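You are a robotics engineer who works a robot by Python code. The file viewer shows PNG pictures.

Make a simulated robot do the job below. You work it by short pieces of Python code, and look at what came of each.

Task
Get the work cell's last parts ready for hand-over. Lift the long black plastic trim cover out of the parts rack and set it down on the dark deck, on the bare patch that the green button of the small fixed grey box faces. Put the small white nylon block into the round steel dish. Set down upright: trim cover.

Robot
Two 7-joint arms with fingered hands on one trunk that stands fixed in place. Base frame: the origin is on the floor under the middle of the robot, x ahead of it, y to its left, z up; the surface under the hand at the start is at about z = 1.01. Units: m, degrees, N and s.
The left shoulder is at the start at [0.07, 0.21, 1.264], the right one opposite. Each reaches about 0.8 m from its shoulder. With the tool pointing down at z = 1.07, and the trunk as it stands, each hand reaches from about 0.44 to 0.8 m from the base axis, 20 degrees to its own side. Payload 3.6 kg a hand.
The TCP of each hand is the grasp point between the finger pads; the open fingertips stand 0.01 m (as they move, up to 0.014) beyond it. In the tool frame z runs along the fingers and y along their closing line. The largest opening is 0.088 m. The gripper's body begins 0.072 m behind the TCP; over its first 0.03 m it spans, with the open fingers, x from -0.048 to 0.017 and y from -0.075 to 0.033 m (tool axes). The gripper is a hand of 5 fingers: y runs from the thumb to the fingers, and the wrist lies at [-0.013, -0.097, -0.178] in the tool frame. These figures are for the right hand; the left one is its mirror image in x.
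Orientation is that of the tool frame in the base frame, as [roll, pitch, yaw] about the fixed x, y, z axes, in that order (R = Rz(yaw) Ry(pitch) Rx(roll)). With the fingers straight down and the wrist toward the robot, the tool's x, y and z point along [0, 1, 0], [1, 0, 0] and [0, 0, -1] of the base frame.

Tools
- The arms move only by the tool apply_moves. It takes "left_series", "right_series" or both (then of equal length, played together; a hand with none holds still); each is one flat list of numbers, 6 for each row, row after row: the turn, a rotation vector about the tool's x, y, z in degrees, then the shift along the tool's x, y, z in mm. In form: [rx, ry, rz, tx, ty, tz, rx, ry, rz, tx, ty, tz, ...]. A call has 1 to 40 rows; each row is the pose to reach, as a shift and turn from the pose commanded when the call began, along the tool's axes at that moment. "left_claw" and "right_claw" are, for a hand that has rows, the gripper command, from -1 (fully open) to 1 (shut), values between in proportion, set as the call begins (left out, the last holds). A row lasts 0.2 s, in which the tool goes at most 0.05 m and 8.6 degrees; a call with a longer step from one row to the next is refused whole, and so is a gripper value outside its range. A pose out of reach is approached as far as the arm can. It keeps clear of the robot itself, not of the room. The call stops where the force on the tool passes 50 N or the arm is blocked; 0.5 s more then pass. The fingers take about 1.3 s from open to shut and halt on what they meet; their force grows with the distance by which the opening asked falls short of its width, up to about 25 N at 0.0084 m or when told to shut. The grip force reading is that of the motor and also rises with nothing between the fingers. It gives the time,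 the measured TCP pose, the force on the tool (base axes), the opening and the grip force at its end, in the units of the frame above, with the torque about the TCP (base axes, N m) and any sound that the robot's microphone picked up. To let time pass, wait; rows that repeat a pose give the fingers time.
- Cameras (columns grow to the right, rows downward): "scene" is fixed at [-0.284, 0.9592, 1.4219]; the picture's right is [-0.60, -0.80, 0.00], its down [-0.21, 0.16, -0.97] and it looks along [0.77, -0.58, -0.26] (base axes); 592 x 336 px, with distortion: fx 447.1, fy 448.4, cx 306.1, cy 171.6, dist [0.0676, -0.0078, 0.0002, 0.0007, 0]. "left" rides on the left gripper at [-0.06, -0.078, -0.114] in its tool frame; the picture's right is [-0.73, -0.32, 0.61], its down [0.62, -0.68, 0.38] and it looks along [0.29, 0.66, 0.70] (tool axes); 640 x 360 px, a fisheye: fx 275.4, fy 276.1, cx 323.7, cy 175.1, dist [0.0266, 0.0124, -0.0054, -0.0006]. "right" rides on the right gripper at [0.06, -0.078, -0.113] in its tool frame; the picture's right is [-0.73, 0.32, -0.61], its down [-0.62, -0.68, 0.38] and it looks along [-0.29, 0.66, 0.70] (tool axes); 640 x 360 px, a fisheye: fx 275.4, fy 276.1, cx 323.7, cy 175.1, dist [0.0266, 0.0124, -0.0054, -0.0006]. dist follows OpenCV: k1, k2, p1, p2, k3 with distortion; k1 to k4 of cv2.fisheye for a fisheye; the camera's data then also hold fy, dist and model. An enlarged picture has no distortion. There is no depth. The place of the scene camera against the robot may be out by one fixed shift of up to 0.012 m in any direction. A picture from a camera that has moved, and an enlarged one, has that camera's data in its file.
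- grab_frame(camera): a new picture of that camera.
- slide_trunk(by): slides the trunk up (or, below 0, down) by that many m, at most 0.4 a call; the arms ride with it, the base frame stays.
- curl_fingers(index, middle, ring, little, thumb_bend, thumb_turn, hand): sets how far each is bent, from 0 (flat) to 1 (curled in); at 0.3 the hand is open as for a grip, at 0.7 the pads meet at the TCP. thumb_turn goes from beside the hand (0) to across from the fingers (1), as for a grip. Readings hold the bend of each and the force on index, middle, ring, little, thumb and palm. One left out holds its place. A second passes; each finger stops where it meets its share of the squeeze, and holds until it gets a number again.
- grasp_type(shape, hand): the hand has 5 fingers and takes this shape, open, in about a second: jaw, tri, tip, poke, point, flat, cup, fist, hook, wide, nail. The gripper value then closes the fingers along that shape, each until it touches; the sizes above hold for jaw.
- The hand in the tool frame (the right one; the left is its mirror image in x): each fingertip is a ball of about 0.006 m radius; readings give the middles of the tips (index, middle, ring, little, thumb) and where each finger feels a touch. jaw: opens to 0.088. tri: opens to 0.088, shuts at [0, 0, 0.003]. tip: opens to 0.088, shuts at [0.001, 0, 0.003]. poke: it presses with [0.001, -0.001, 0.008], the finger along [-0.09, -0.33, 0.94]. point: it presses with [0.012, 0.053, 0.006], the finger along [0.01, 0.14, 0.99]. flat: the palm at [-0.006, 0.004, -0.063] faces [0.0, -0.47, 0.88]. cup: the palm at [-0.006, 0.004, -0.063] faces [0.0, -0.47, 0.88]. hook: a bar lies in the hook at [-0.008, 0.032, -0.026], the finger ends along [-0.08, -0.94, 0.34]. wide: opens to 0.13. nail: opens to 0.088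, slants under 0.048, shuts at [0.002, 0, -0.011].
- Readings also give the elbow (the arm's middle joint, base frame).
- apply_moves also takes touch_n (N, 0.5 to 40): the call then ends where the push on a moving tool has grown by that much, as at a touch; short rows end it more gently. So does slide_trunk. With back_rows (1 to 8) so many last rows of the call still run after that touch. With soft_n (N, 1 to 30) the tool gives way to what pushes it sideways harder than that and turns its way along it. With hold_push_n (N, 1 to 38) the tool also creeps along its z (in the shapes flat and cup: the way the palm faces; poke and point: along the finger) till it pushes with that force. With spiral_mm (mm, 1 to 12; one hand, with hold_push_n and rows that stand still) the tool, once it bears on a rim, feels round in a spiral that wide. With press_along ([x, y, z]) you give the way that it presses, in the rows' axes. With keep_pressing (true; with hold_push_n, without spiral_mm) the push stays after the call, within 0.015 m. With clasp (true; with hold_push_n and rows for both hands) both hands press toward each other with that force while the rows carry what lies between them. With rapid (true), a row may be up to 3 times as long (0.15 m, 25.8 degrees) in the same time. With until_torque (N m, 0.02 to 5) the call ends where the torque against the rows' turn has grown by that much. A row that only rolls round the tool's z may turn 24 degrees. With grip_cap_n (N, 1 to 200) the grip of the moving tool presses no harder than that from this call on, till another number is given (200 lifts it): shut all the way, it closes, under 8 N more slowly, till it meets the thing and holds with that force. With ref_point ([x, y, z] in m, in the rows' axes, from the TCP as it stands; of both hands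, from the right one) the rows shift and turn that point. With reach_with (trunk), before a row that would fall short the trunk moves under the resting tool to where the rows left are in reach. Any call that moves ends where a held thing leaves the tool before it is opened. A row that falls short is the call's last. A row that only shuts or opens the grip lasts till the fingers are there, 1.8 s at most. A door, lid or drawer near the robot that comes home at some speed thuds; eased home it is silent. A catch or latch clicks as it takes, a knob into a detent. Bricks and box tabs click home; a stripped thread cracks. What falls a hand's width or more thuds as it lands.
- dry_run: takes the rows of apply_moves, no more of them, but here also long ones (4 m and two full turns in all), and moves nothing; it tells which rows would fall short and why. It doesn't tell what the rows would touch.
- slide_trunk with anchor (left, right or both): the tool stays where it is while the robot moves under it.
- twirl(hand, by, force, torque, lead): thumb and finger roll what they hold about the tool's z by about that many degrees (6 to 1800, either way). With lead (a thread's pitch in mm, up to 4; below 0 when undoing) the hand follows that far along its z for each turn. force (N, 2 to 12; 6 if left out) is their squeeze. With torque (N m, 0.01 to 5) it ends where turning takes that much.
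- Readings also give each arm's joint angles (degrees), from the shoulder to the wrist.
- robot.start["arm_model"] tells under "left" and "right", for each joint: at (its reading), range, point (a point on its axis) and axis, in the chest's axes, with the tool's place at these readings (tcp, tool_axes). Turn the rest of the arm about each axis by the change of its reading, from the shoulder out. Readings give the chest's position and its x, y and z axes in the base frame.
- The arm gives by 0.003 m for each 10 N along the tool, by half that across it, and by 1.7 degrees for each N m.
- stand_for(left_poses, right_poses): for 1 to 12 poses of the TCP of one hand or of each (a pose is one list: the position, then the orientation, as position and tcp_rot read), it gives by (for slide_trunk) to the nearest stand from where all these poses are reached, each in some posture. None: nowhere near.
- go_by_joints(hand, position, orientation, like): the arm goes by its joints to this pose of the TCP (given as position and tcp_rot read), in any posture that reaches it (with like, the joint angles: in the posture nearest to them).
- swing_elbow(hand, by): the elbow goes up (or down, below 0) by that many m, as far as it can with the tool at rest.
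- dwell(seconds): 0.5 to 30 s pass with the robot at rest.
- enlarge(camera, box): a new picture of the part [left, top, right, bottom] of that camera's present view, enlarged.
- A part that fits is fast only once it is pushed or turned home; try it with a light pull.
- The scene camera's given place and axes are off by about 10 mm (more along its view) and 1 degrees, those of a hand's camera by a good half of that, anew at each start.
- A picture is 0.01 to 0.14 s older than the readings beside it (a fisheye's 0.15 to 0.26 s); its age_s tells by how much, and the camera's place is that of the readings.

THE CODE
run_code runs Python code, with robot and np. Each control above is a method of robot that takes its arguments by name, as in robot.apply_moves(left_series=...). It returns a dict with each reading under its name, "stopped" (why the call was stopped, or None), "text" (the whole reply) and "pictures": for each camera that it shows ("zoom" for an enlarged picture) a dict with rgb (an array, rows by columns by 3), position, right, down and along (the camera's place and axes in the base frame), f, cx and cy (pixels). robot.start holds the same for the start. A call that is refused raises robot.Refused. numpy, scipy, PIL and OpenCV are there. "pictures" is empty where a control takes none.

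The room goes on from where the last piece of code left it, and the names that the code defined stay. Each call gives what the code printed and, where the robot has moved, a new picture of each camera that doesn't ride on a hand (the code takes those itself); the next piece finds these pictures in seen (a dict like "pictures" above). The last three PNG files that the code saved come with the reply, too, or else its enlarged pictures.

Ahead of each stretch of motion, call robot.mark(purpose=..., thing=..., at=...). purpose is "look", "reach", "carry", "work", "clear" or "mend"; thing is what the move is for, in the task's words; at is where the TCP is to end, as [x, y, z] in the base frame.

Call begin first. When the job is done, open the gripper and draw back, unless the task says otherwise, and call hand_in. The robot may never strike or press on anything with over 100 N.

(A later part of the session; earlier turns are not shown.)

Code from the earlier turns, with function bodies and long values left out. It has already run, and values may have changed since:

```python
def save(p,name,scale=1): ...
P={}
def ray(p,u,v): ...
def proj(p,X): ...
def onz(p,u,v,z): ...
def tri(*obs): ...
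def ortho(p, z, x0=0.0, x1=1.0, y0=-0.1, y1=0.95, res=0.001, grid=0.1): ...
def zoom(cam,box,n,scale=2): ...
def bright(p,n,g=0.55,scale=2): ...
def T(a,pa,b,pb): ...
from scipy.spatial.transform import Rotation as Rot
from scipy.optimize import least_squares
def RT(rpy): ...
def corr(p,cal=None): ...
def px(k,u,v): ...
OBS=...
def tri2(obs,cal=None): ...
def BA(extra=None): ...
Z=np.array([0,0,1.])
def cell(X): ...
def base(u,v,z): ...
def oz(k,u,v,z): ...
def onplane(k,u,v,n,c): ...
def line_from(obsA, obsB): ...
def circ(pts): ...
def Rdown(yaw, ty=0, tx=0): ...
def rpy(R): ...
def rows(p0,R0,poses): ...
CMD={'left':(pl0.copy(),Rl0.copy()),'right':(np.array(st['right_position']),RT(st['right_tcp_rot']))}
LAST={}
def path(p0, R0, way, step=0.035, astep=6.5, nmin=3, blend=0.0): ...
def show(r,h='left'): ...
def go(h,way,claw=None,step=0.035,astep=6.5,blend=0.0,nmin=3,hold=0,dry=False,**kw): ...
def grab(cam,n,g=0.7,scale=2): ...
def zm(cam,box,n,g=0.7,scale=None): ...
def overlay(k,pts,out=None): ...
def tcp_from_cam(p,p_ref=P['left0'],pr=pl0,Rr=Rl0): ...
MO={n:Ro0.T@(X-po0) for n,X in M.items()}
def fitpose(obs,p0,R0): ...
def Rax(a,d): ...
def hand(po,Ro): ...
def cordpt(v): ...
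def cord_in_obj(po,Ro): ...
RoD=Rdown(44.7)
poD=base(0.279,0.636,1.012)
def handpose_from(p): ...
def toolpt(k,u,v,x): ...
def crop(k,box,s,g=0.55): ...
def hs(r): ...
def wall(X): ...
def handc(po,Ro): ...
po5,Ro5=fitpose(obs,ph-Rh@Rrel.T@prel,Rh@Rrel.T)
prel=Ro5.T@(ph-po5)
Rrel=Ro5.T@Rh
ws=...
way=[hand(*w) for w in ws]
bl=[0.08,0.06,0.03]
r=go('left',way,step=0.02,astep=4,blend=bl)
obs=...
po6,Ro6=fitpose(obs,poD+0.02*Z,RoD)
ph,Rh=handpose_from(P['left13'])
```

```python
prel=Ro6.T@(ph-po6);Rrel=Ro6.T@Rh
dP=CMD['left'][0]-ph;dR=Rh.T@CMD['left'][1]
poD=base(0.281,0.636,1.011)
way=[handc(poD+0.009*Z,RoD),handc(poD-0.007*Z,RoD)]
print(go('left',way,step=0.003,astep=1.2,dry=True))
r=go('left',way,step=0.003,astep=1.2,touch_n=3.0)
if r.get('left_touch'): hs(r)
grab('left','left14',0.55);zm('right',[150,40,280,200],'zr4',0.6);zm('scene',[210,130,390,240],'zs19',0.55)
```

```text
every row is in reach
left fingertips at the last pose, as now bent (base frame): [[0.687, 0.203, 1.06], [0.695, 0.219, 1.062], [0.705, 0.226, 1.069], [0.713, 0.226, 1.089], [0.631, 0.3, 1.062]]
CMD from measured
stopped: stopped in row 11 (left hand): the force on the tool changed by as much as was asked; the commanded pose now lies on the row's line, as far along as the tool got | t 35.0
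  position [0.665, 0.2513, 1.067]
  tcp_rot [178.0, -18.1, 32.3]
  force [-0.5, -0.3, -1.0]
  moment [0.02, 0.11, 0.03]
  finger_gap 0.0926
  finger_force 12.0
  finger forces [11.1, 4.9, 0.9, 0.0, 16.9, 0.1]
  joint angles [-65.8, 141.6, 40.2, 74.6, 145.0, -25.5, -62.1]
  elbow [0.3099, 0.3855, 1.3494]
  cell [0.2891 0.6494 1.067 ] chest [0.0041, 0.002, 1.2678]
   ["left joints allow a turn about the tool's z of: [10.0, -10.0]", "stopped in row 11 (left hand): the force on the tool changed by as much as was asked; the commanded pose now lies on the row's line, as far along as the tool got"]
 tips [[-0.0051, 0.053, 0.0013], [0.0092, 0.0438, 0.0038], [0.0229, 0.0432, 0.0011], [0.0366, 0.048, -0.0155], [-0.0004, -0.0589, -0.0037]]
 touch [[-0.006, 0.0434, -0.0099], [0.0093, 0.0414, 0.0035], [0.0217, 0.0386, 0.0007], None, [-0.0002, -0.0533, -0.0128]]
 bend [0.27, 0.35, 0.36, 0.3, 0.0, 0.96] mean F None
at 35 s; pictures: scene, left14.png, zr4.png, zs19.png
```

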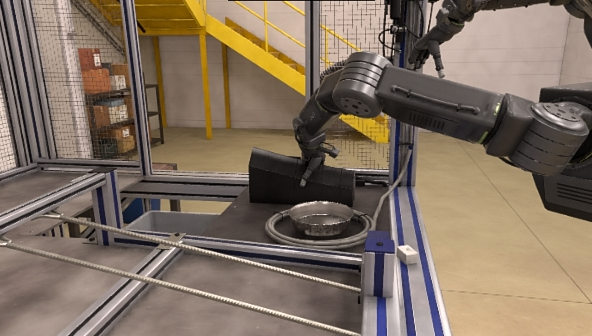

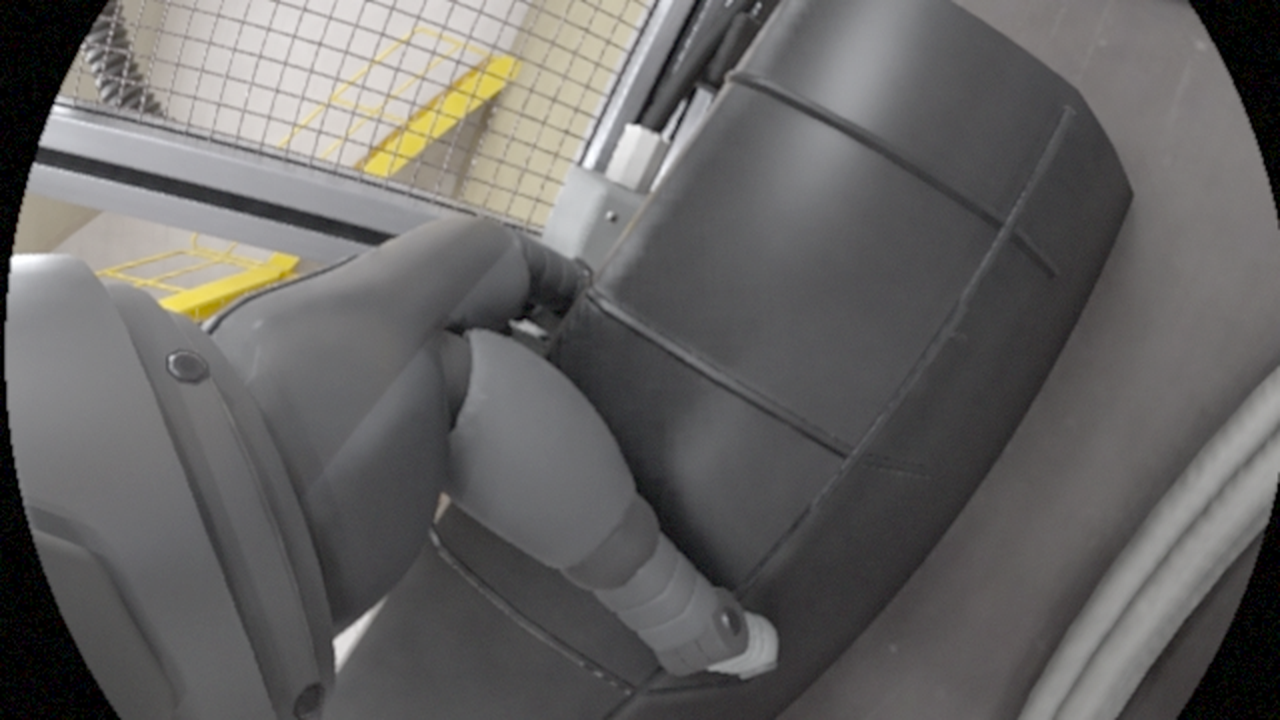

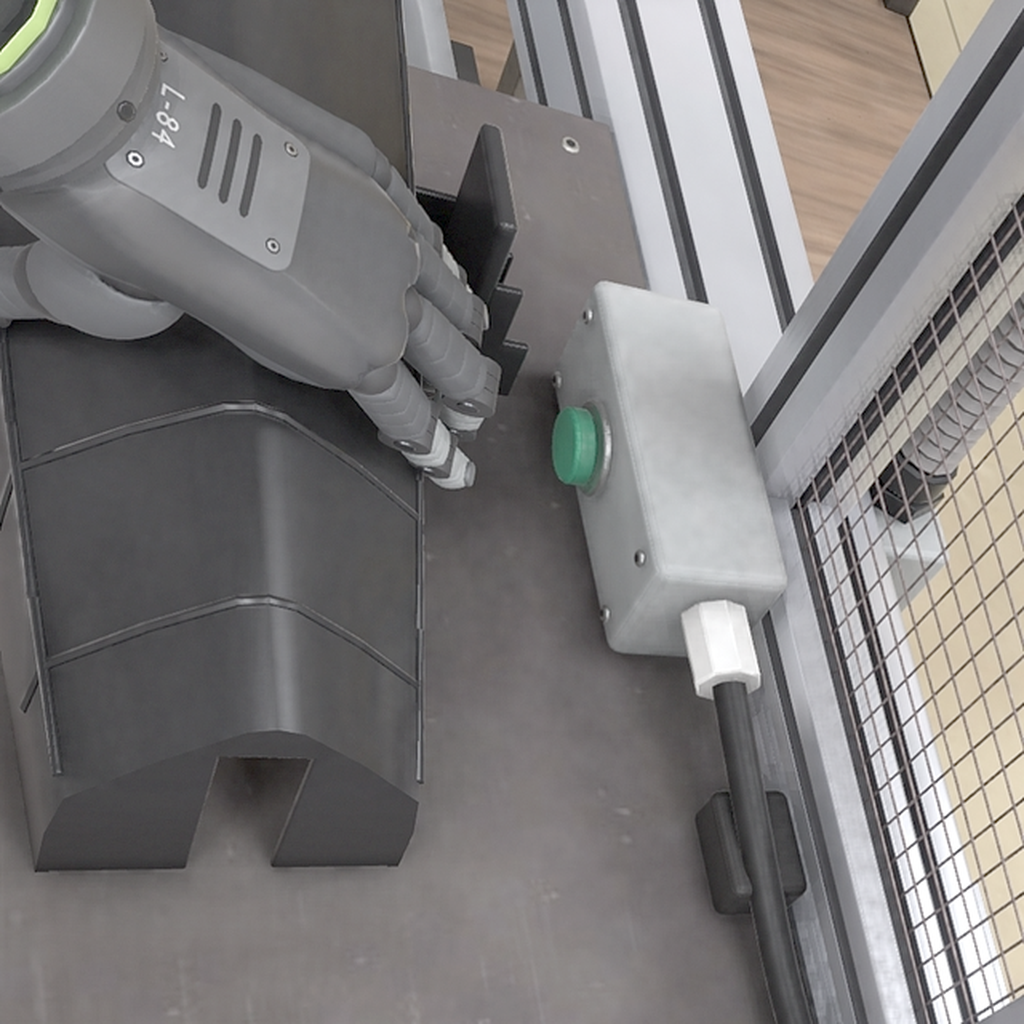

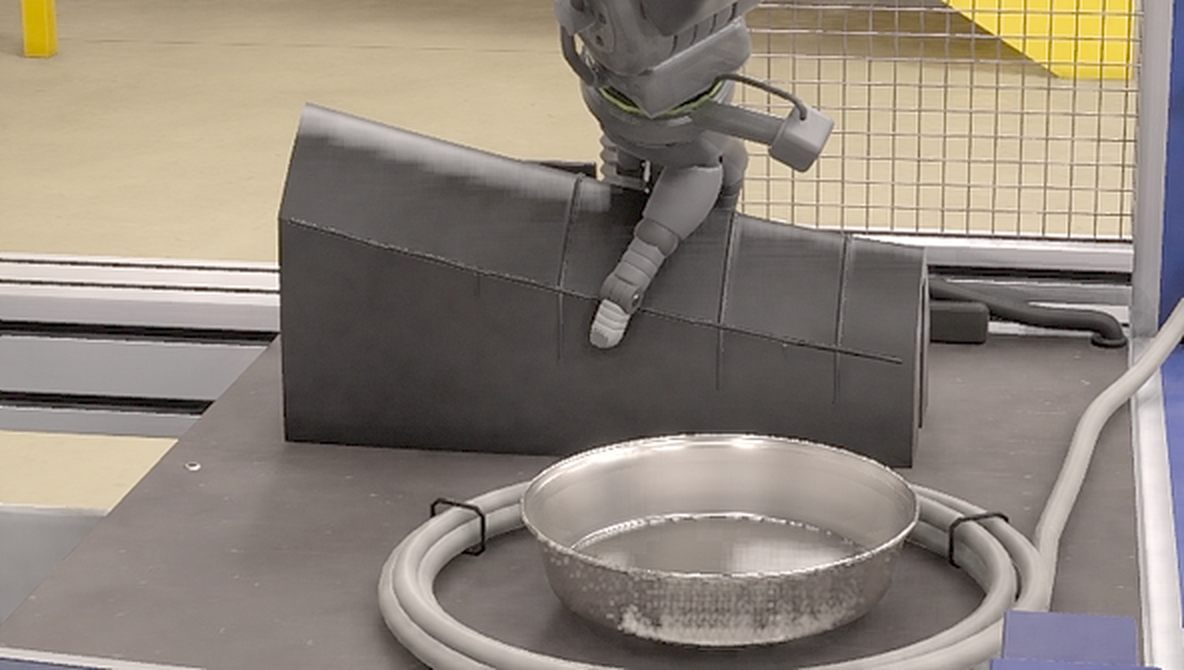

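```python
AM=robot.start['arm_model'];CH=np.array([0.0017,0.0021,1.2641])
def fk(h,q,dz=0,full=False):
    m=AM[h];R=np.eye(3);t=np.zeros(3);J=[]
    for a0,pt,ax,qi in zip(m['at'],m['point'],m['axis'],q):
        pt=np.array(pt);ax=np.array(ax)/np.linalg.norm(ax);J.append(R@pt+t+CH+dz*Z)
        Ri=Rot.from_rotvec(ax*np.radians(qi-a0)).as_matrix();t=t+R@(pt-Ri@pt);R=R@Ri
    p=R@np.array(m['tcp'])+t+CH+dz*Z;Rt=R@np.array(m['tool_axes']).T
    return (p,Rt,J) if full else (p,Rt)
r=LAST['r'];p,R=fk('left',r['left_joint angles']);print(p,rpy(R))
def ik(h,p,R,q0,dz=0,w=0.02):
    rg=np.array(AM[h]['range']);mid=rg.mean(1);half=(rg[:,1]-rg[:,0])/2
    def f(q):
        a,b=fk(h,q,dz);return np.r_[(a-p)*1000,Rot.from_matrix(b@R.T).as_rotvec()*200,w*20*((q-mid)/half)**6]
    s=least_squares(f,np.clip(q0,rg[:,0]+.1,rg[:,1]-.1),bounds=(rg[:,0],rg[:,1]),max_nfev=60)
    return s.x,np.linalg.norm(s.fun[:6]),np.minimum(s.x-rg[:,0],rg[:,1]-s.x).min()
pb=np.array([0.248,0.320,1.024])
qs=[np.array(AM['left']['at']),np.array([6.4,120,-39,90,121,-63,-63.])]
for dz in (0,0.1):
  for yaw in (70,-20):
    for tx in (-20,0,20,35):
      for ty in (-20,0,20):
        R=Rdown(yaw,ty,tx);best=min((ik('left',pb,R,q,dz) for q in qs),key=lambda s:(s[1]>1,-s[2]))
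        if best[1]<1: print(dz,yaw,'tx',tx,'ty',ty,best[0].round(),'margin',best[2].round(),'elbow',fk('left',best[0],dz,True)[2][3].round(2),'wrist',fk('left',best[0],dz,True)[2][5].round(2))
```

```text
[0.6606 0.2494 1.0675] [178.0407 -18.2487  32.3344]
0 70 tx -20 ty -20 [  82.  136. -118.  142.  135.  -22.  -57.] margin 2.0 elbow [-0.13  0.44  1.28] wrist [0.13 0.43 1.15]
0 70 tx 0 ty -20 [ 61. 125. -93. 142. 116. -26. -23.] margin 2.0 elbow [-0.06  0.48  1.34] wrist [0.18 0.42 1.19]
0 70 tx 20 ty -20 [ 38. 115. -65. 138. 111. -42.  -5.] margin 6.0 elbow [0.01 0.5  1.36] wrist [0.25 0.41 1.21]
0 70 tx 35 ty -20 [  9. 112. -35. 133. 114. -53.   1.] margin 11.0 elbow [0.08 0.5  1.37] wrist [0.3  0.39 1.21]
0 -20 tx -20 ty -20 [ -28.  109.   -9.  111.  155.  -77. -107.] margin 4.0 elbow [0.14 0.5  1.34] wrist [0.35 0.44 1.15]
0 -20 tx -20 ty 0 [  17.  103.  -49.  117.  149.  -73. -119.] margin 8.0 elbow [0.07 0.51 1.32] wrist [0.31 0.46 1.16]
0 -20 tx -20 ty 20 [  66.  107.  -94.  120.  146.  -71. -134.] margin 10.0 elbow [0.01 0.51 1.29] wrist [0.27 0.47 1.15]
0 -20 tx 0 ty -20 [-23. 116.  -8. 122. 140. -67. -94.] margin 14.0 elbow [0.15 0.49 1.37] wrist [0.35 0.39 1.19]
0 -20 tx 0 ty 0 [  22.  109.  -47.  130.  131.  -61. -102.] margin 14.0 elbow [0.06 0.51 1.35] wrist [0.29 0.41 1.2 ]
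0 -20 tx 0 ty 20 [  68.  115.  -91.  135.  127.  -57. -116.] margin 9.0 elbow [-0.03  0.5   1.3 ] wrist [0.24 0.43 1.2 ]
0 -20 tx 20 ty -20 [-27. 123.  -1. 133. 122. -61. -74.] margin 11.0 elbow [0.17 0.47 1.4 ] wrist [0.33 0.32 1.21]
0 -20 tx 20 ty 0 [  9. 115. -32. 143. 108. -52. -77.] margin 1.0 elbow [0.08 0.49 1.38] wrist [0.27 0.34 1.22]
0 -20 tx 35 ty -20 [-34. 127.   8. 140. 106. -62. -55.] margin 4.0 elbow [0.2  0.45 1.41] wrist [0.32 0.27 1.21]
0.1 70 tx -20 ty -20 [  2. 106. -80. 129.  77.  40.   2.] margin 15.0 elbow [0.07 0.51 1.42] wrist [0.13 0.43 1.15]
0.1 70 tx -20 ty 0 [ 15. 105. -94. 137. 100.  42. -41.] margin 7.0 elbow [0.05 0.51 1.41] wrist [0.11 0.38 1.16]
0.1 70 tx -20 ty 20 [ 11.  99. -94. 142. 113.  58. -75.] margin 2.0 elbow [0.06 0.52 1.38] wrist [0.09 0.34 1.15]
0.1 70 tx 0 ty -20 [  55.  109. -108.  132.  117.   -9.  -34.] margin 12.0 elbow [0.   0.51 1.4 ] wrist [0.18 0.42 1.19]
0.1 70 tx 0 ty 0 [-19. 114. -52. 144. 140.  33. -60.] margin 0.0 elbow [0.12 0.5  1.46] wrist [0.16 0.37 1.2 ]
0.1 70 tx 20 ty -20 [  6. 105. -54. 130.  99. -24.  -2.] margin 14.0 elbow [0.08 0.51 1.42] wrist [0.25 0.41 1.21]
0.1 70 tx 20 ty 0 [ -2. 105. -46. 143.  40. -38.  51.] margin 1.0 elbow [0.09 0.51 1.42] wrist [0.22 0.34 1.22]
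0.1 70 tx 35 ty -20 [-12.  97. -27. 125.  96. -49.   5.] margin 19.0 elbow [0.1  0.52 1.38] wrist [0.3  0.39 1.21]
0.1 70 tx 35 ty 0 [-29.  93.  -7. 137.  63. -63.  34.] margin 7.0 elbow [0.1  0.52 1.36] wrist [0.27 0.32 1.23]
0.1 -20 tx -20 ty -20 [  76.   81. -117.  100.  140.  -77. -105.] margin 4.0 elbow [0.14 0.51 1.33] wrist [0.35 0.44 1.15]
0.1 -20 tx -20 ty 0 [  29.   89.  -70.  107.  140.  -69. -123.] margin 12.0 elbow [0.09 0.52 1.34] wrist [0.31 0.46 1.16]
0.1 -20 tx -20 ty 20 [  68.   96. -113.  110.  147.  -61. -148.] margin 17.0 elbow [0.06 0.52 1.36] wrist [0.27 0.47 1.15]
0.1 -20 tx 0 ty -20 [  80.   82. -115.  114.  117.  -72.  -85.] margin 9.0 elbow [0.13 0.51 1.34] wrist [0.35 0.39 1.19]
0.1 -20 tx 0 ty 0 [   9.   96.  -48.  123.  118.  -54. -103.] margin 21.0 elbow [0.09 0.52 1.38] wrist [0.29 0.41 1.2 ]
0.1 -20 tx 0 ty 20 [  57.  104. -101.  127.  124.  -41. -128.] margin 17.0 elbow [0.03 0.52 1.38] wrist [0.24 0.43 1.2 ]
0.1 -20 tx 20 ty -20 [  88.   78. -122.  125.   95.  -73.  -65.] margin 8.0 elbow [0.16 0.51 1.35] wrist [0.33 0.32 1.21]
0.1 -20 tx 20 ty 0 [-13.  99. -26. 136.  85. -49. -69.] margin 8.0 elbow [0.1  0.52 1.39] wrist [0.27 0.34 1.22]
0.1 -20 tx 20 ty 20 [ -3. 110. -53. 141.  60. -15. -60.] margin 3.0 elbow [0.09 0.51 1.45] wrist [0.21 0.37 1.22]
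0.1 -20 tx 35 ty -20 [  95.   70. -132.  132.   81.  -75.  -49.] margin 6.0 elbow [0.19 0.49 1.36] wrist [0.32 0.27 1.21]
0.1 -20 tx 35 ty 0 [ 26.  88. -63. 143.  60. -69. -50.] margin 1.0 elbow [0.1  0.52 1.34] wrist [0.25 0.29 1.23]
at 35 s; pictures: none, as the robot has not moved
```

```python
pC,RC=CMD['left']
Rb=Rdown(-20,-8,6);pb=np.array([0.248,0.320,1.024])
Rd=Rdown(-5,-8,6);pd=np.array([0.471,0.361,1.028])-0.010*Rd[:,0]-0.010*Rd[:,1];pd[2]=1.028
ret=pC-0.045*RC[:,2]+0.05*Z
hov=pb+np.array([0.02,-0.012,0.062])
print(ret,hov,pd)
way=[(ret,RC),(np.array([0.45,0.26,1.15]),Rdown(5,0,4)),(hov,Rb)]
ps=path(pC,RC,way,0.035,6.5,3,[0.03,0.12]);print(len(ps))
print(robot.dry_run(left_series=rows(pC,RC,ps+[(pb,Rb),(pb+np.array([0.02,0,0.06]),Rb),(pd+0.07*Z,Rd),(pd,Rd),(pd+0.15*Z,Rd)]))['text'])
q=np.array(LAST['r']['left_joint angles'])
for p,R in ps[::2]+[(hov,Rb),(pb,Rb)]:
    q,e,m=ik('left',p,R,q);print(p,rpy(R).round(),q.round(),e.round(1),m.round())
```

```text
[0.6524 0.2452 1.1597] [0.268 0.308 1.086] [0.4621 0.3718 1.028 ]
16
left hand would fall short: row 21 (row 21: joint 5, 6 at its end (1 is at the shoulder); short by 0.025 m and 0.0 degrees; the last pose is in reach with the trunk moved by 0.05 m; with reach_with the robot looks for a place from which the rows are in reach)
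left fingertips at the last pose, as now bent (base frame): [[0.451, 0.32, 1.171], [0.465, 0.328, 1.167], [0.479, 0.327, 1.168], [0.494, 0.319, 1.183], [0.467, 0.43, 1.186]]
[0.6634 0.2505 1.0784] [178. -18.  32.] [-66. 141.  43.  74. 142. -28. -60.] 0.0 0.0
[0.6554 0.2468 1.1353] [178. -18.  32.] [-60. 139.  46.  76. 136. -34. -53.] 0.0 6.0
[0.5979 0.2492 1.1571] [-179.  -14.   25.] [-53. 133.  46.  85. 136. -43. -55.] 0.0 13.0
[0.5291 0.2544 1.1534] [-177.   -7.   15.] [-48. 125.  44.  94. 138. -52. -60.] 0.0 18.0
[0.4611 0.2628 1.1448] [-176.   -2.    6.] [-42. 119.  39. 103. 138. -60. -64.] 0.0 21.0
[0.395  0.2753 1.1294] [-175.    2.   -3.] [-31. 114.  27. 113. 139. -65. -70.] 0.0 16.0
[0.3312 0.2913 1.1082] [-174.    5.  -11.] [-13. 114.   5. 122. 140. -67. -80.] 0.0 14.0
[0.2785 0.3052 1.0897] [-174.    8.  -19.] [ -2. 117. -12. 129. 140. -66. -89.] 0.0 15.0
[0.268 0.308 1.086] [-174.    8.  -20.] [ -0. 118. -15. 130. 139. -66. -91.] 0.0 14.0
[0.248 0.32  1.024] [-174.    8.  -20.] [ -1. 112. -25. 131. 129. -60. -92.] 0.0 13.0
at 35 s; pictures: scene
```

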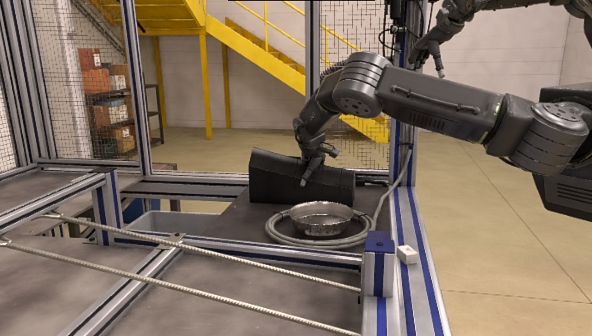

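```python
robot.mark(purpose='clear',thing='long black plastic trim cover',at=[float(x) for x in ret])
pC,RC=CMD['left']
ps=[(pC,RC)]+path(pC,RC,[(pC-0.02*RC[:,2]+0.008*Z,RC),(ret,RC)],0.02,5,3,0.02)
r=robot.apply_moves(left_series=rows(pC,RC,ps),left_claw=-1,grip_cap_n=200);LAST['r']=r;show(r)
CMD['left']=ps[-1] if not r['stopped'] else (np.array(r['left_position']),RT(r['left_tcp_rot']))
grab('left','left15',0.55);zm('right',[120,20,290,220],'zr5',0.6);zm('scene',[210,130,390,240],'zs20',0.55)
```

```text
stopped: None | t 38.1
  position [0.6509, 0.2441, 1.158]
  tcp_rot [177.7, -18.2, 32.5]
  force [-0.1, -0.8, 0.4]
  moment [0.0, 0.02, 0.0]
  finger_gap 0.1299
  finger_force 0.0
  finger forces [0.0, 0.0, 0.0, 0.0, 0.0, 0.0]
  joint angles [-55.1, 139.1, 43.1, 78.4, 136.9, -34.8, -51.4]
  elbow [0.2821, 0.3978, 1.3884]
  cell [0.2843 0.6344 1.158 ] chest [0.0031, 0.0015, 1.2655]
   ["left joints allow a turn about the tool's z of: [30.0, -20.0]"]
at 38 s; pictures: scene, left15.png, zr5.png, zs20.png
```

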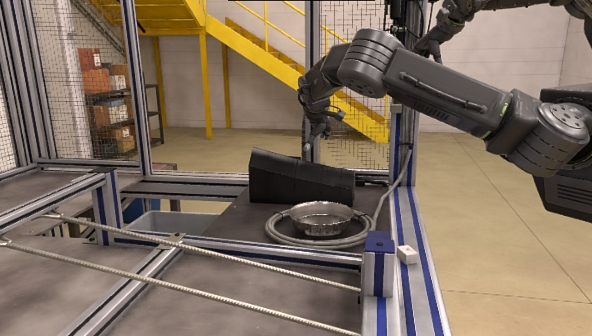

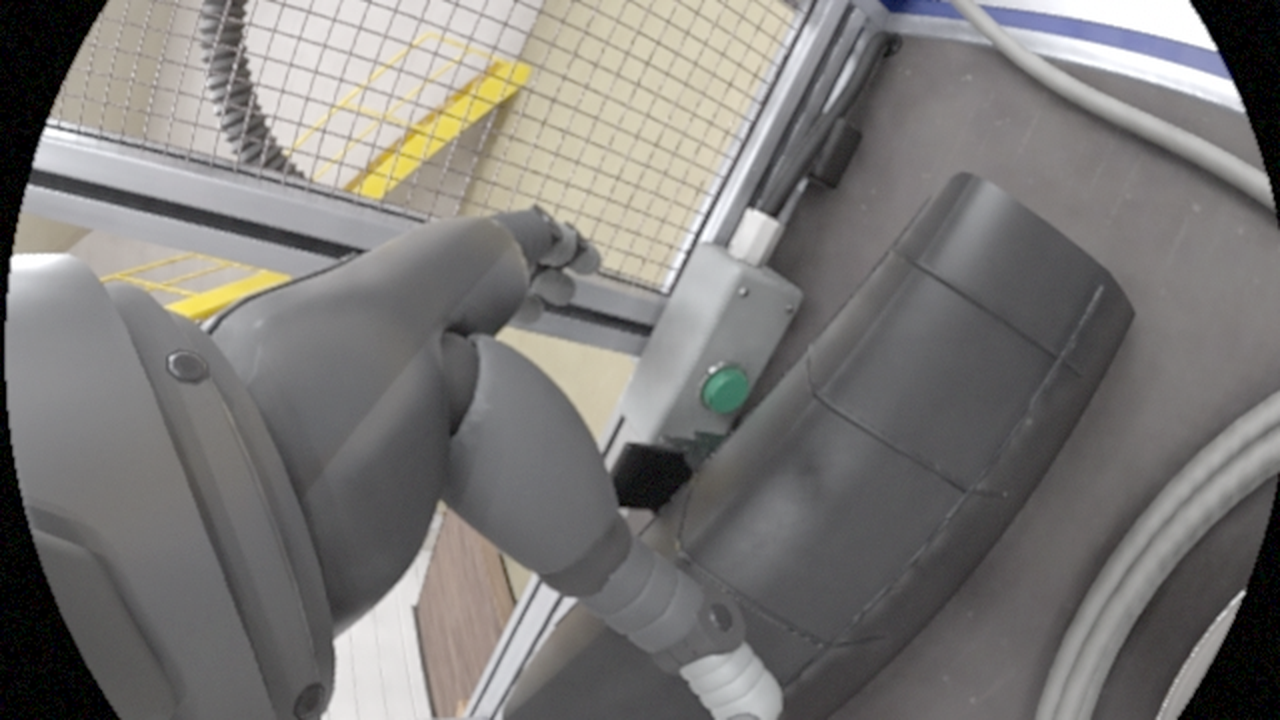

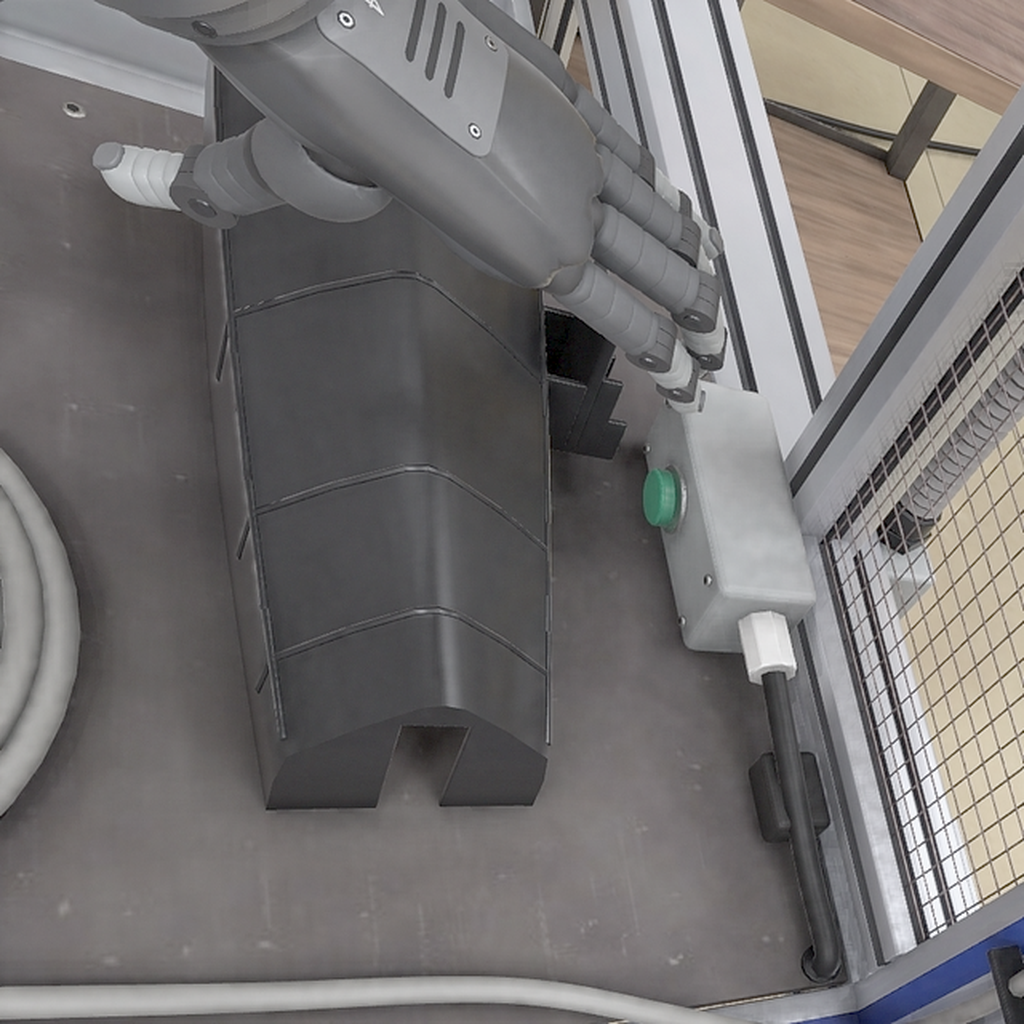

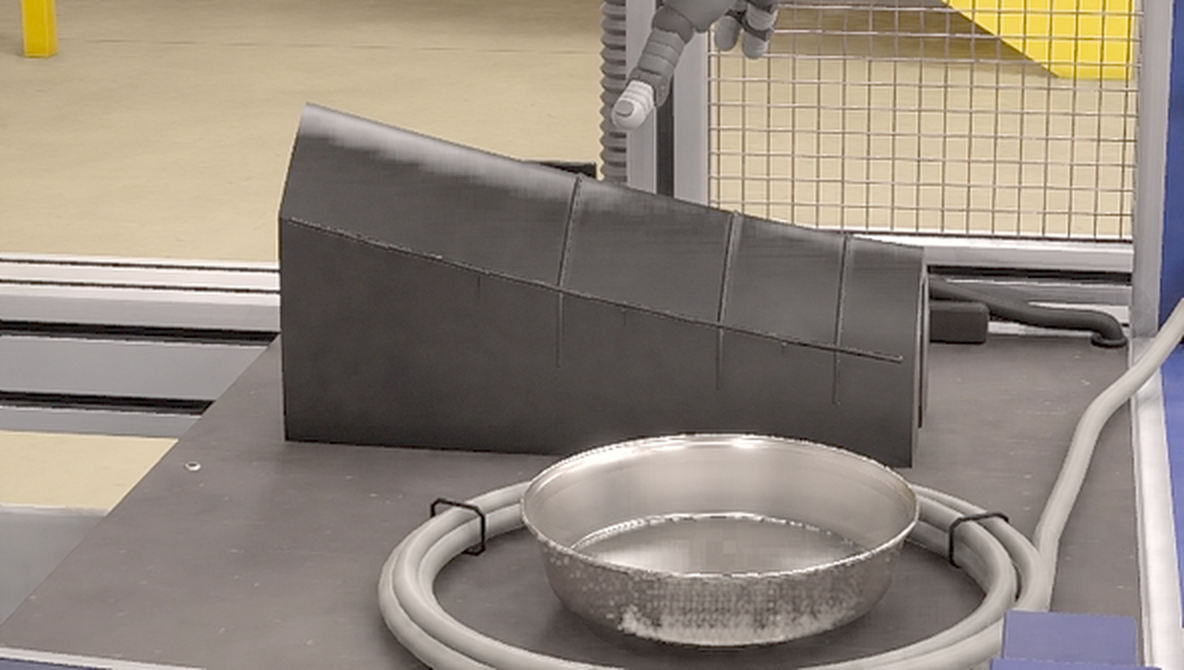

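```python
robot.mark(purpose='reach',thing='small white nylon block',at=[float(x) for x in pb])
r=robot.grasp_type(shape='tri',hand='left');print(r['left_fingertips'])
way=[(np.array([0.45,0.26,1.15]),Rdown(5,0,4)),(hov,Rb)]
t=go('left',way,blend=0.12,dry=True);print(t)
if t.startswith('every'):
    r=go('left',way,blend=0.12,claw=-0.12);hs(r)
    grab('left','left16',0.8);zm('scene',[340,170,460,280],'zs21',0.9)
```

```text
[[-0.0068, 0.0481, 0.0017], [0.0072, 0.0512, 0.0025], [0.0209, -0.0058, -0.0419], [0.0312, -0.0066, -0.0467], [-0.0008, -0.051, 0.0012]]
every row is in reach
left fingertips at the last pose, as now bent (base frame): [[0.243, 0.265, 1.079], [0.255, 0.258, 1.076], [0.292, 0.299, 1.124], [0.303, 0.297, 1.128], [0.284, 0.355, 1.089]]
stopped: None | t 42.6
  position [0.2682, 0.3094, 1.0858]
  tcp_rot [-174.1, 8.0, -19.8]
  force [0.0, -0.3, -0.7]
  moment [0.02, -0.03, 0.03]
  finger_gap 0.0489
  finger_force 0.1
  finger forces [0.0, 0.1, 0.0, 0.0, 0.0, 0.1]
  joint angles [12.2, 104.9, -19.9, 130.8, 129.6, -75.8, -80.4]
  elbow [0.0786, 0.5106, 1.3418]
  cell [-0.0313  0.4083  1.0858] chest [0.0034, 0.0017, 1.2665]
   ["left joints allow a turn about the tool's z of: [90.0, -40.0]"]
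 tips [[-0.0072, 0.0305, 0.0027], [0.0071, 0.0313, 0.003], [0.0206, -0.0064, -0.0461], [0.0317, -0.007, -0.0524], [-0.0004, -0.0309, 0.0018]]
 touch None
 bend [0.47, 0.48, 0.95, 0.96, 0.48, 1.0] mean F None
at 43 s; pictures: scene, left16.png, zs21.png
```

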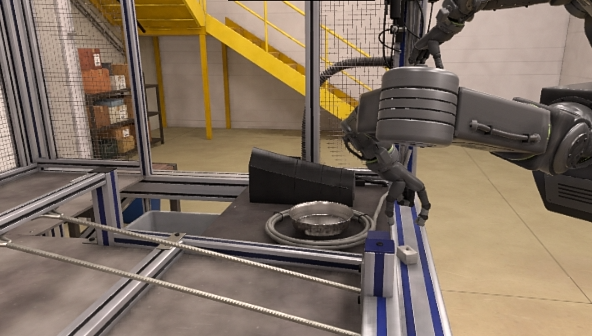

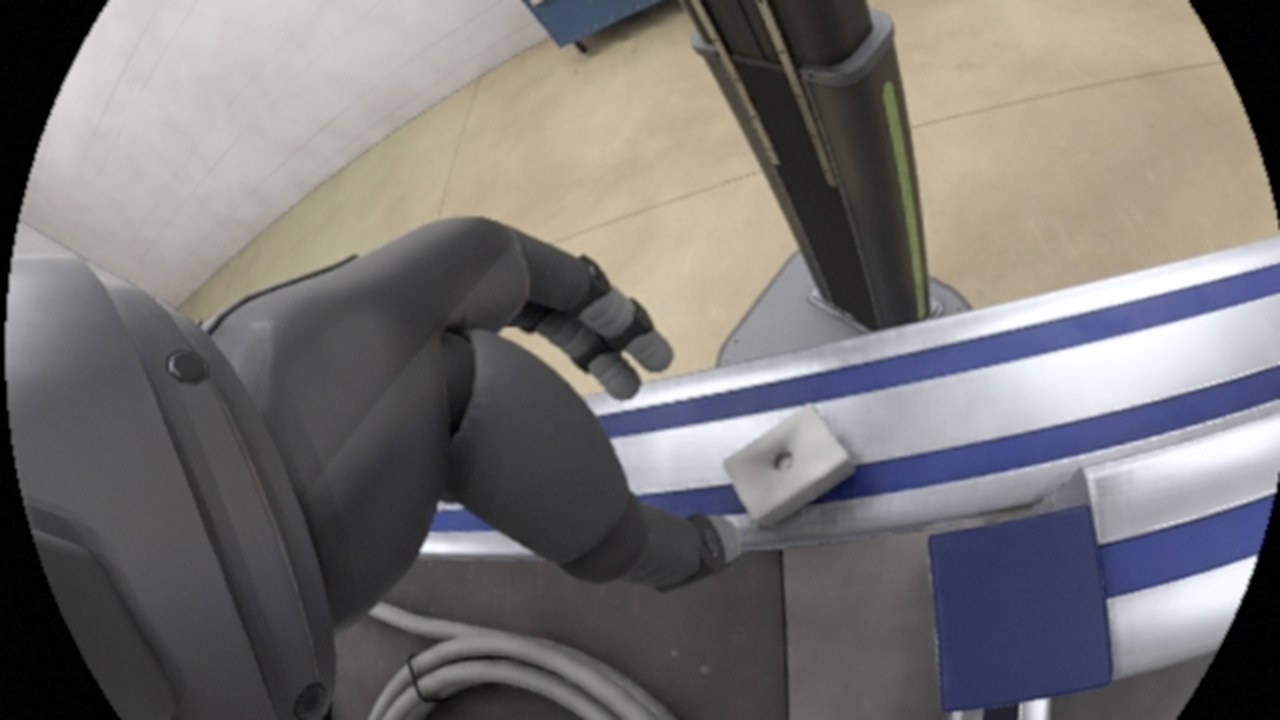

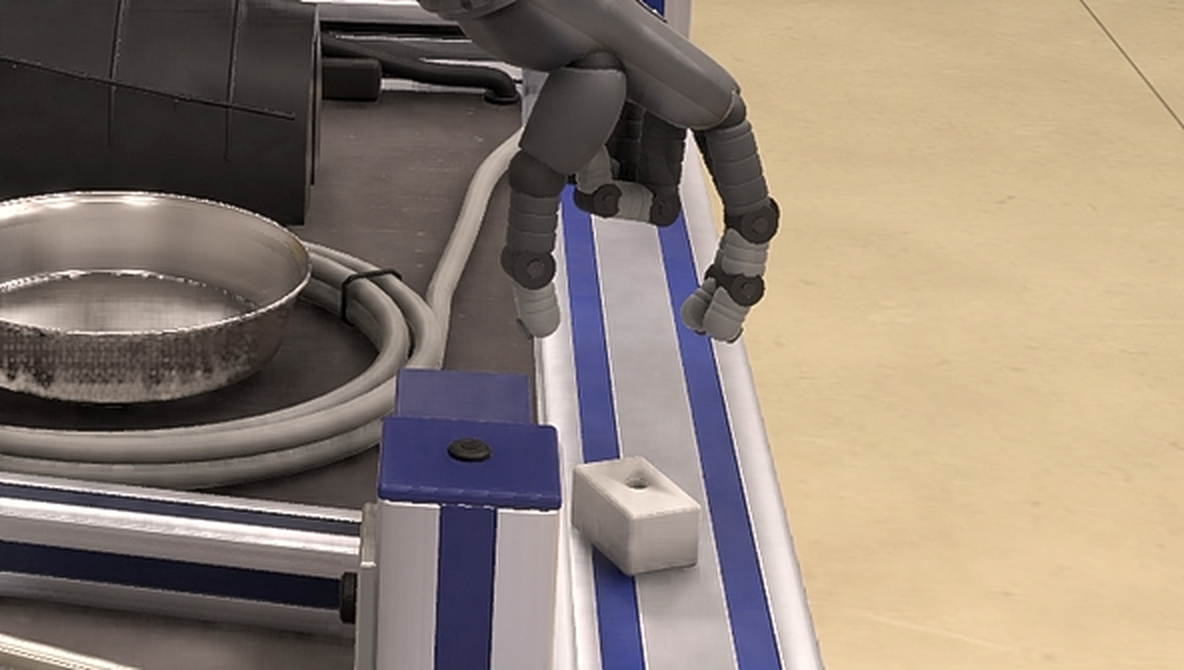

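```python
zm('left',[345,185,445,280],'zl12',0.9)
print('hole',tri2([('left16',783,461),('zs21',637,480)]),tri2([('left16',783,461),('zl3',421,138)]),tri2([('left16',783,461),('zl3',421,138),('zs21',637,480)]))
print('cap2',tri2([('left16',1088,506),('zl3',303,218)]),'cap1',tri2([('left16',930,537),('zl3',190,174)]))
r=LAST['r'];ph,Rh=handpose_from(P['left16']);print(ph,rpy(Rh))
for t in r['left_fingertips']:
    X=ph+Rh@np.array(t);print(proj(corr(P['left16']),X)[0]*2,proj(corr(P['zs21']),X)[0]*2)
```

```text
hole (array([0.2502, 0.3189, 1.0342]), [0.0007, 0.0007]) (array([0.2494, 0.3208, 1.0382]), [0.0013, 0.0013]) (array([0.2491, 0.32  , 1.0352]), [0.0016, 0.0013, 0.0005])
cap2 (array([0.2535, 0.3758, 1.2207]), [0.0074, 0.0074]) cap1 (array([0.262 , 0.383 , 1.2501]), [0.0051, 0.0051])
[0.2662 0.307  1.0844] [-174.2953    8.0477  -19.767 ]
[656.3442 349.2389] [725.4807 323.1539]
[623.1862 375.7953] [704.8694 314.2038]
[492.5671 454.5471] [593.5296 159.0255]
[443.1355 474.8431] [577.4128 134.5907]
[715.9944 534.0159] [544.2923 317.3705]
at 43 s; pictures: zl12.png
```

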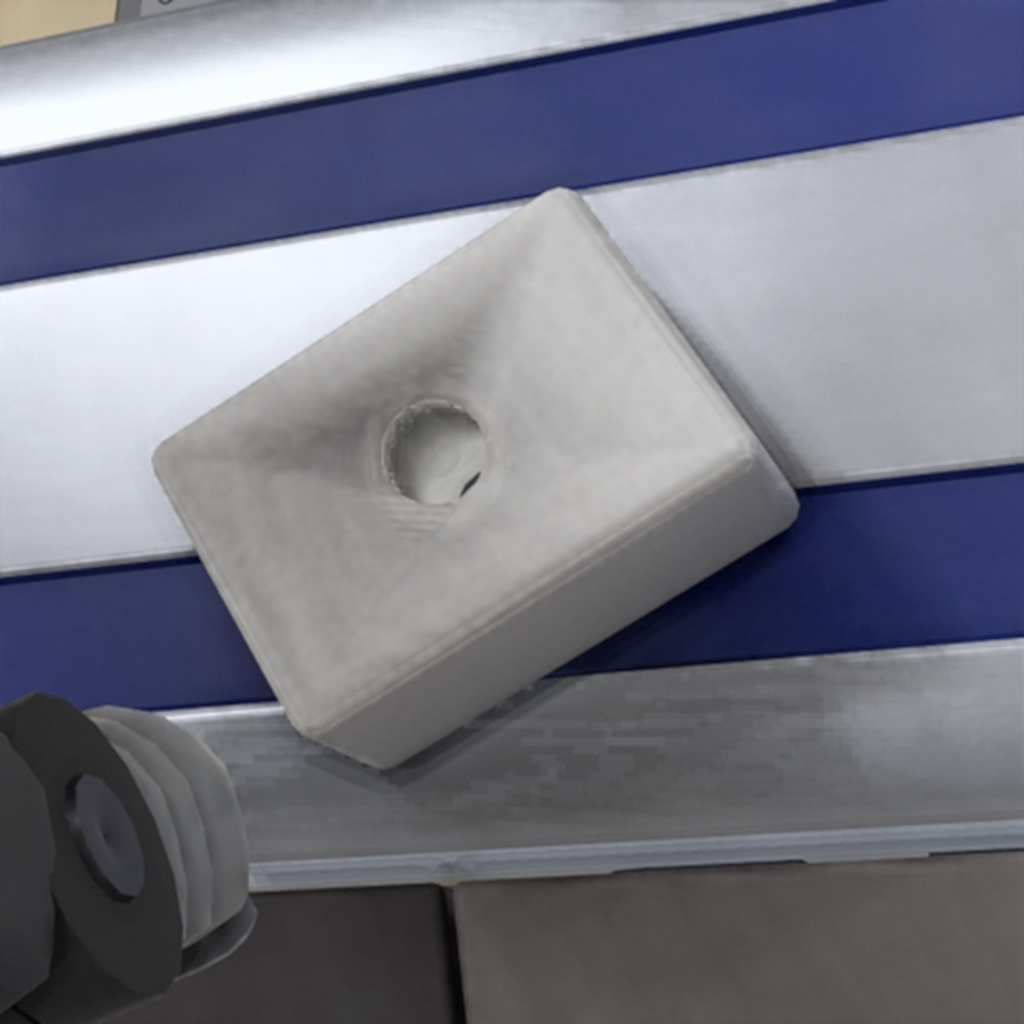

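```python
cs=np.array([oz('zl12',u,v,1.034) for u,v in [(150,455),(565,182),(757,450),(303,738)]]);print(cs,cs.mean(0))
d=(cs[0]-cs[1]+cs[3]-cs[2])/2;print('len',np.linalg.norm(d),'az',np.degrees(np.arctan2(d[1],d[0])),'width',np.linalg.norm(cs[0]-cs[3]))
pb=np.array([*(cs.mean(0)[:2]+np.array([0.001,0.0])),1.0265])
robot.mark(purpose='reach',thing='small white nylon block',at=[float(x) for x in pb])
r=go('left',[(pb+np.array([0.003,-0.002,0.028]),Rb),(pb,Rb)],step=0.014,blend=0.015)
print('off',np.array(r['left_position'])-pb,r.get('left_touch'))
grab('left','left17',0.8);zm('scene',[360,205,450,280],'zs22',0.9)
```

```text
[[0.2645 0.3019 1.034 ]
 [0.2284 0.3145 1.034 ]
 [0.2366 0.3372 1.034 ]
 [0.2729 0.3248 1.034 ]] [0.2506 0.3196 1.034 ]
len 0.03827287621246622 az -19.064397026469432 width 0.024397247783686352
stopped: None | t 44.5
  position [0.2514, 0.3185, 1.0264]
  tcp_rot [-174.1, 8.0, -19.8]
  force [-0.4, 0.5, -0.6]
  moment [0.0, -0.02, 0.0]
  finger_gap 0.0489
  finger_force 0.1
  finger forces [0.0, 0.1, 0.0, 0.0, 0.0, 0.0]
  joint angles [6.9, 107.0, -28.7, 131.5, 124.5, -65.5, -87.1]
  elbow [0.0855, 0.509, 1.3438]
  cell [-0.0496  0.4027  1.0264] chest [0.0025, 0.0019, 1.265]
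   ["left joints allow a turn about the tool's z of: [130.0, -50.0]"]
off [-0.0002 -0.0011 -0.0001] None
at 44 s; pictures: scene, left17.png, zs22.png
```

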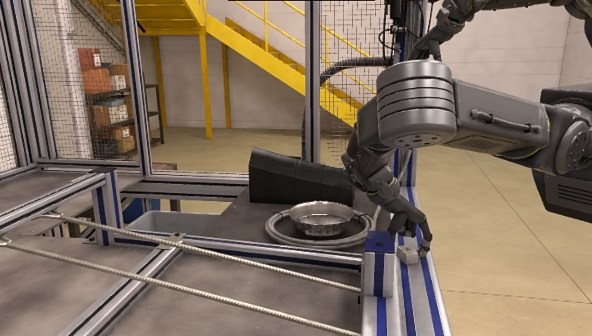

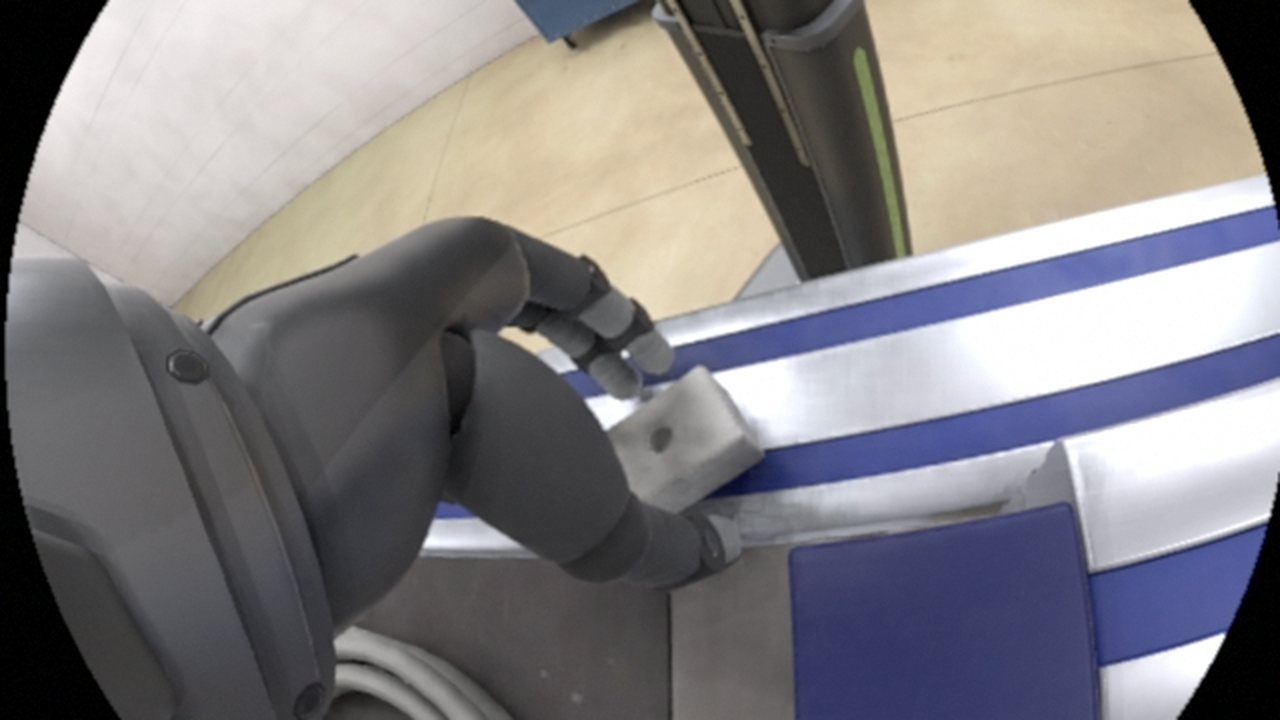

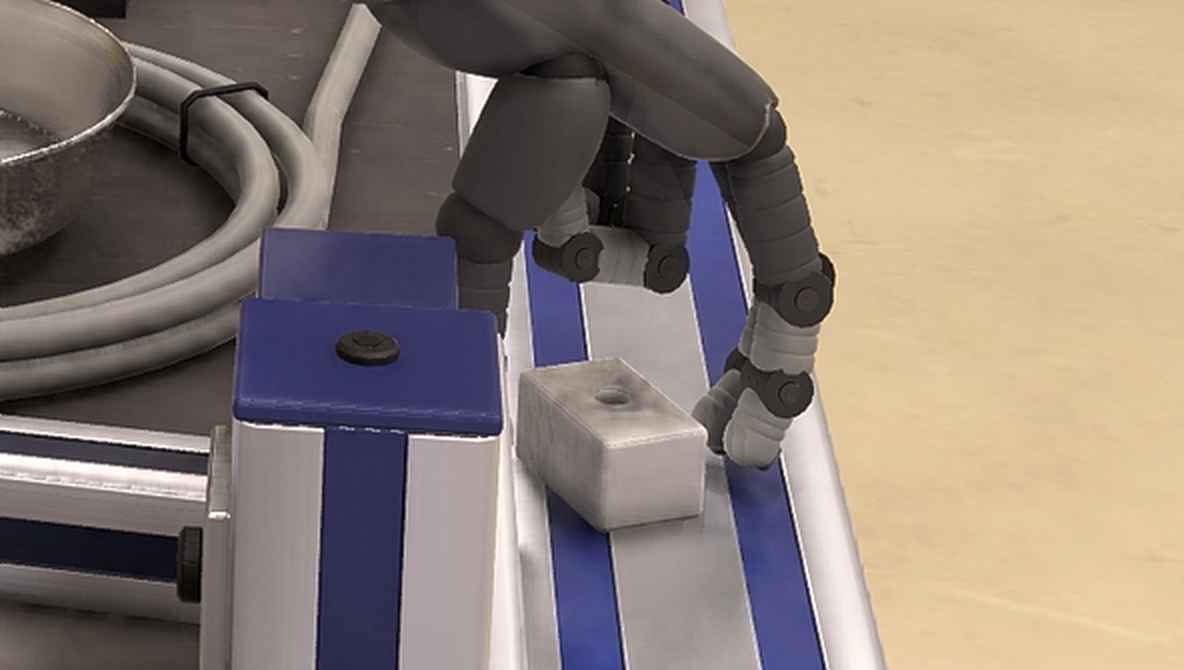

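```python
r=robot.apply_moves(left_series=[0]*6,left_claw=1,grip_cap_n=10);LAST['r']=r;show(r);hs(r)
grab('left','left18',0.8);zm('scene',[360,205,450,280],'zs23',0.9)
Rd=Rdown(-5,-8,6);pd=np.array([0.471,0.361,1.0295])
way=[(pb+np.array([0.008,-0.005,0.065]),Rb),(np.array([0.37,0.335,1.105]),Rdown(-12,-8,6)),(pd+0.068*Z,Rd),(pd+0.012*Z,Rd)]
print(go('left',way,blend=[0.03,0.06,0.035],step=0.025,dry=True))
```

```text
stopped: None | t 46.5
  position [0.2515, 0.3182, 1.0264]
  tcp_rot [-174.1, 8.0, -19.8]
  force [0.4, 0.9, -0.6]
  moment [0.03, 0.03, -0.01]
  finger_gap 0.0206
  finger_force 10.0
  finger forces [5.0, 4.7, 0.0, 0.1, 9.6, 0.0]
  joint angles [6.9, 106.9, -28.7, 131.5, 124.5, -65.4, -87.0]
  elbow [0.0855, 0.509, 1.3438]
  cell [-0.0493  0.4026  1.0264] chest [0.0026, 0.0018, 1.265]
   ["left joints allow a turn about the tool's z of: [130.0, -50.0]"]
 tips [[-0.006, 0.0157, 0.0037], [0.0076, 0.0142, 0.0023], [0.0206, -0.0066, -0.0509], [0.0304, -0.0077, -0.0557], [-0.0006, -0.0196, 0.0016]]
 touch [[-0.0066, 0.0123, 0.0046], [0.0074, 0.0116, 0.0034], None, None, [0.0001, -0.0146, 0.0022]]
 bend [0.61, 0.62, 0.98, 1.0, 0.59, 1.0] mean F [0.0, -0.01, 0.13]
every row is in reach
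left fingertips at the last pose, as now bent (base frame): [[0.461, 0.347, 1.036], [0.476, 0.345, 1.035], [0.498, 0.359, 1.088], [0.507, 0.359, 1.092], [0.472, 0.38, 1.04]]
at 47 s; pictures: scene, left18.png, zs23.png
```

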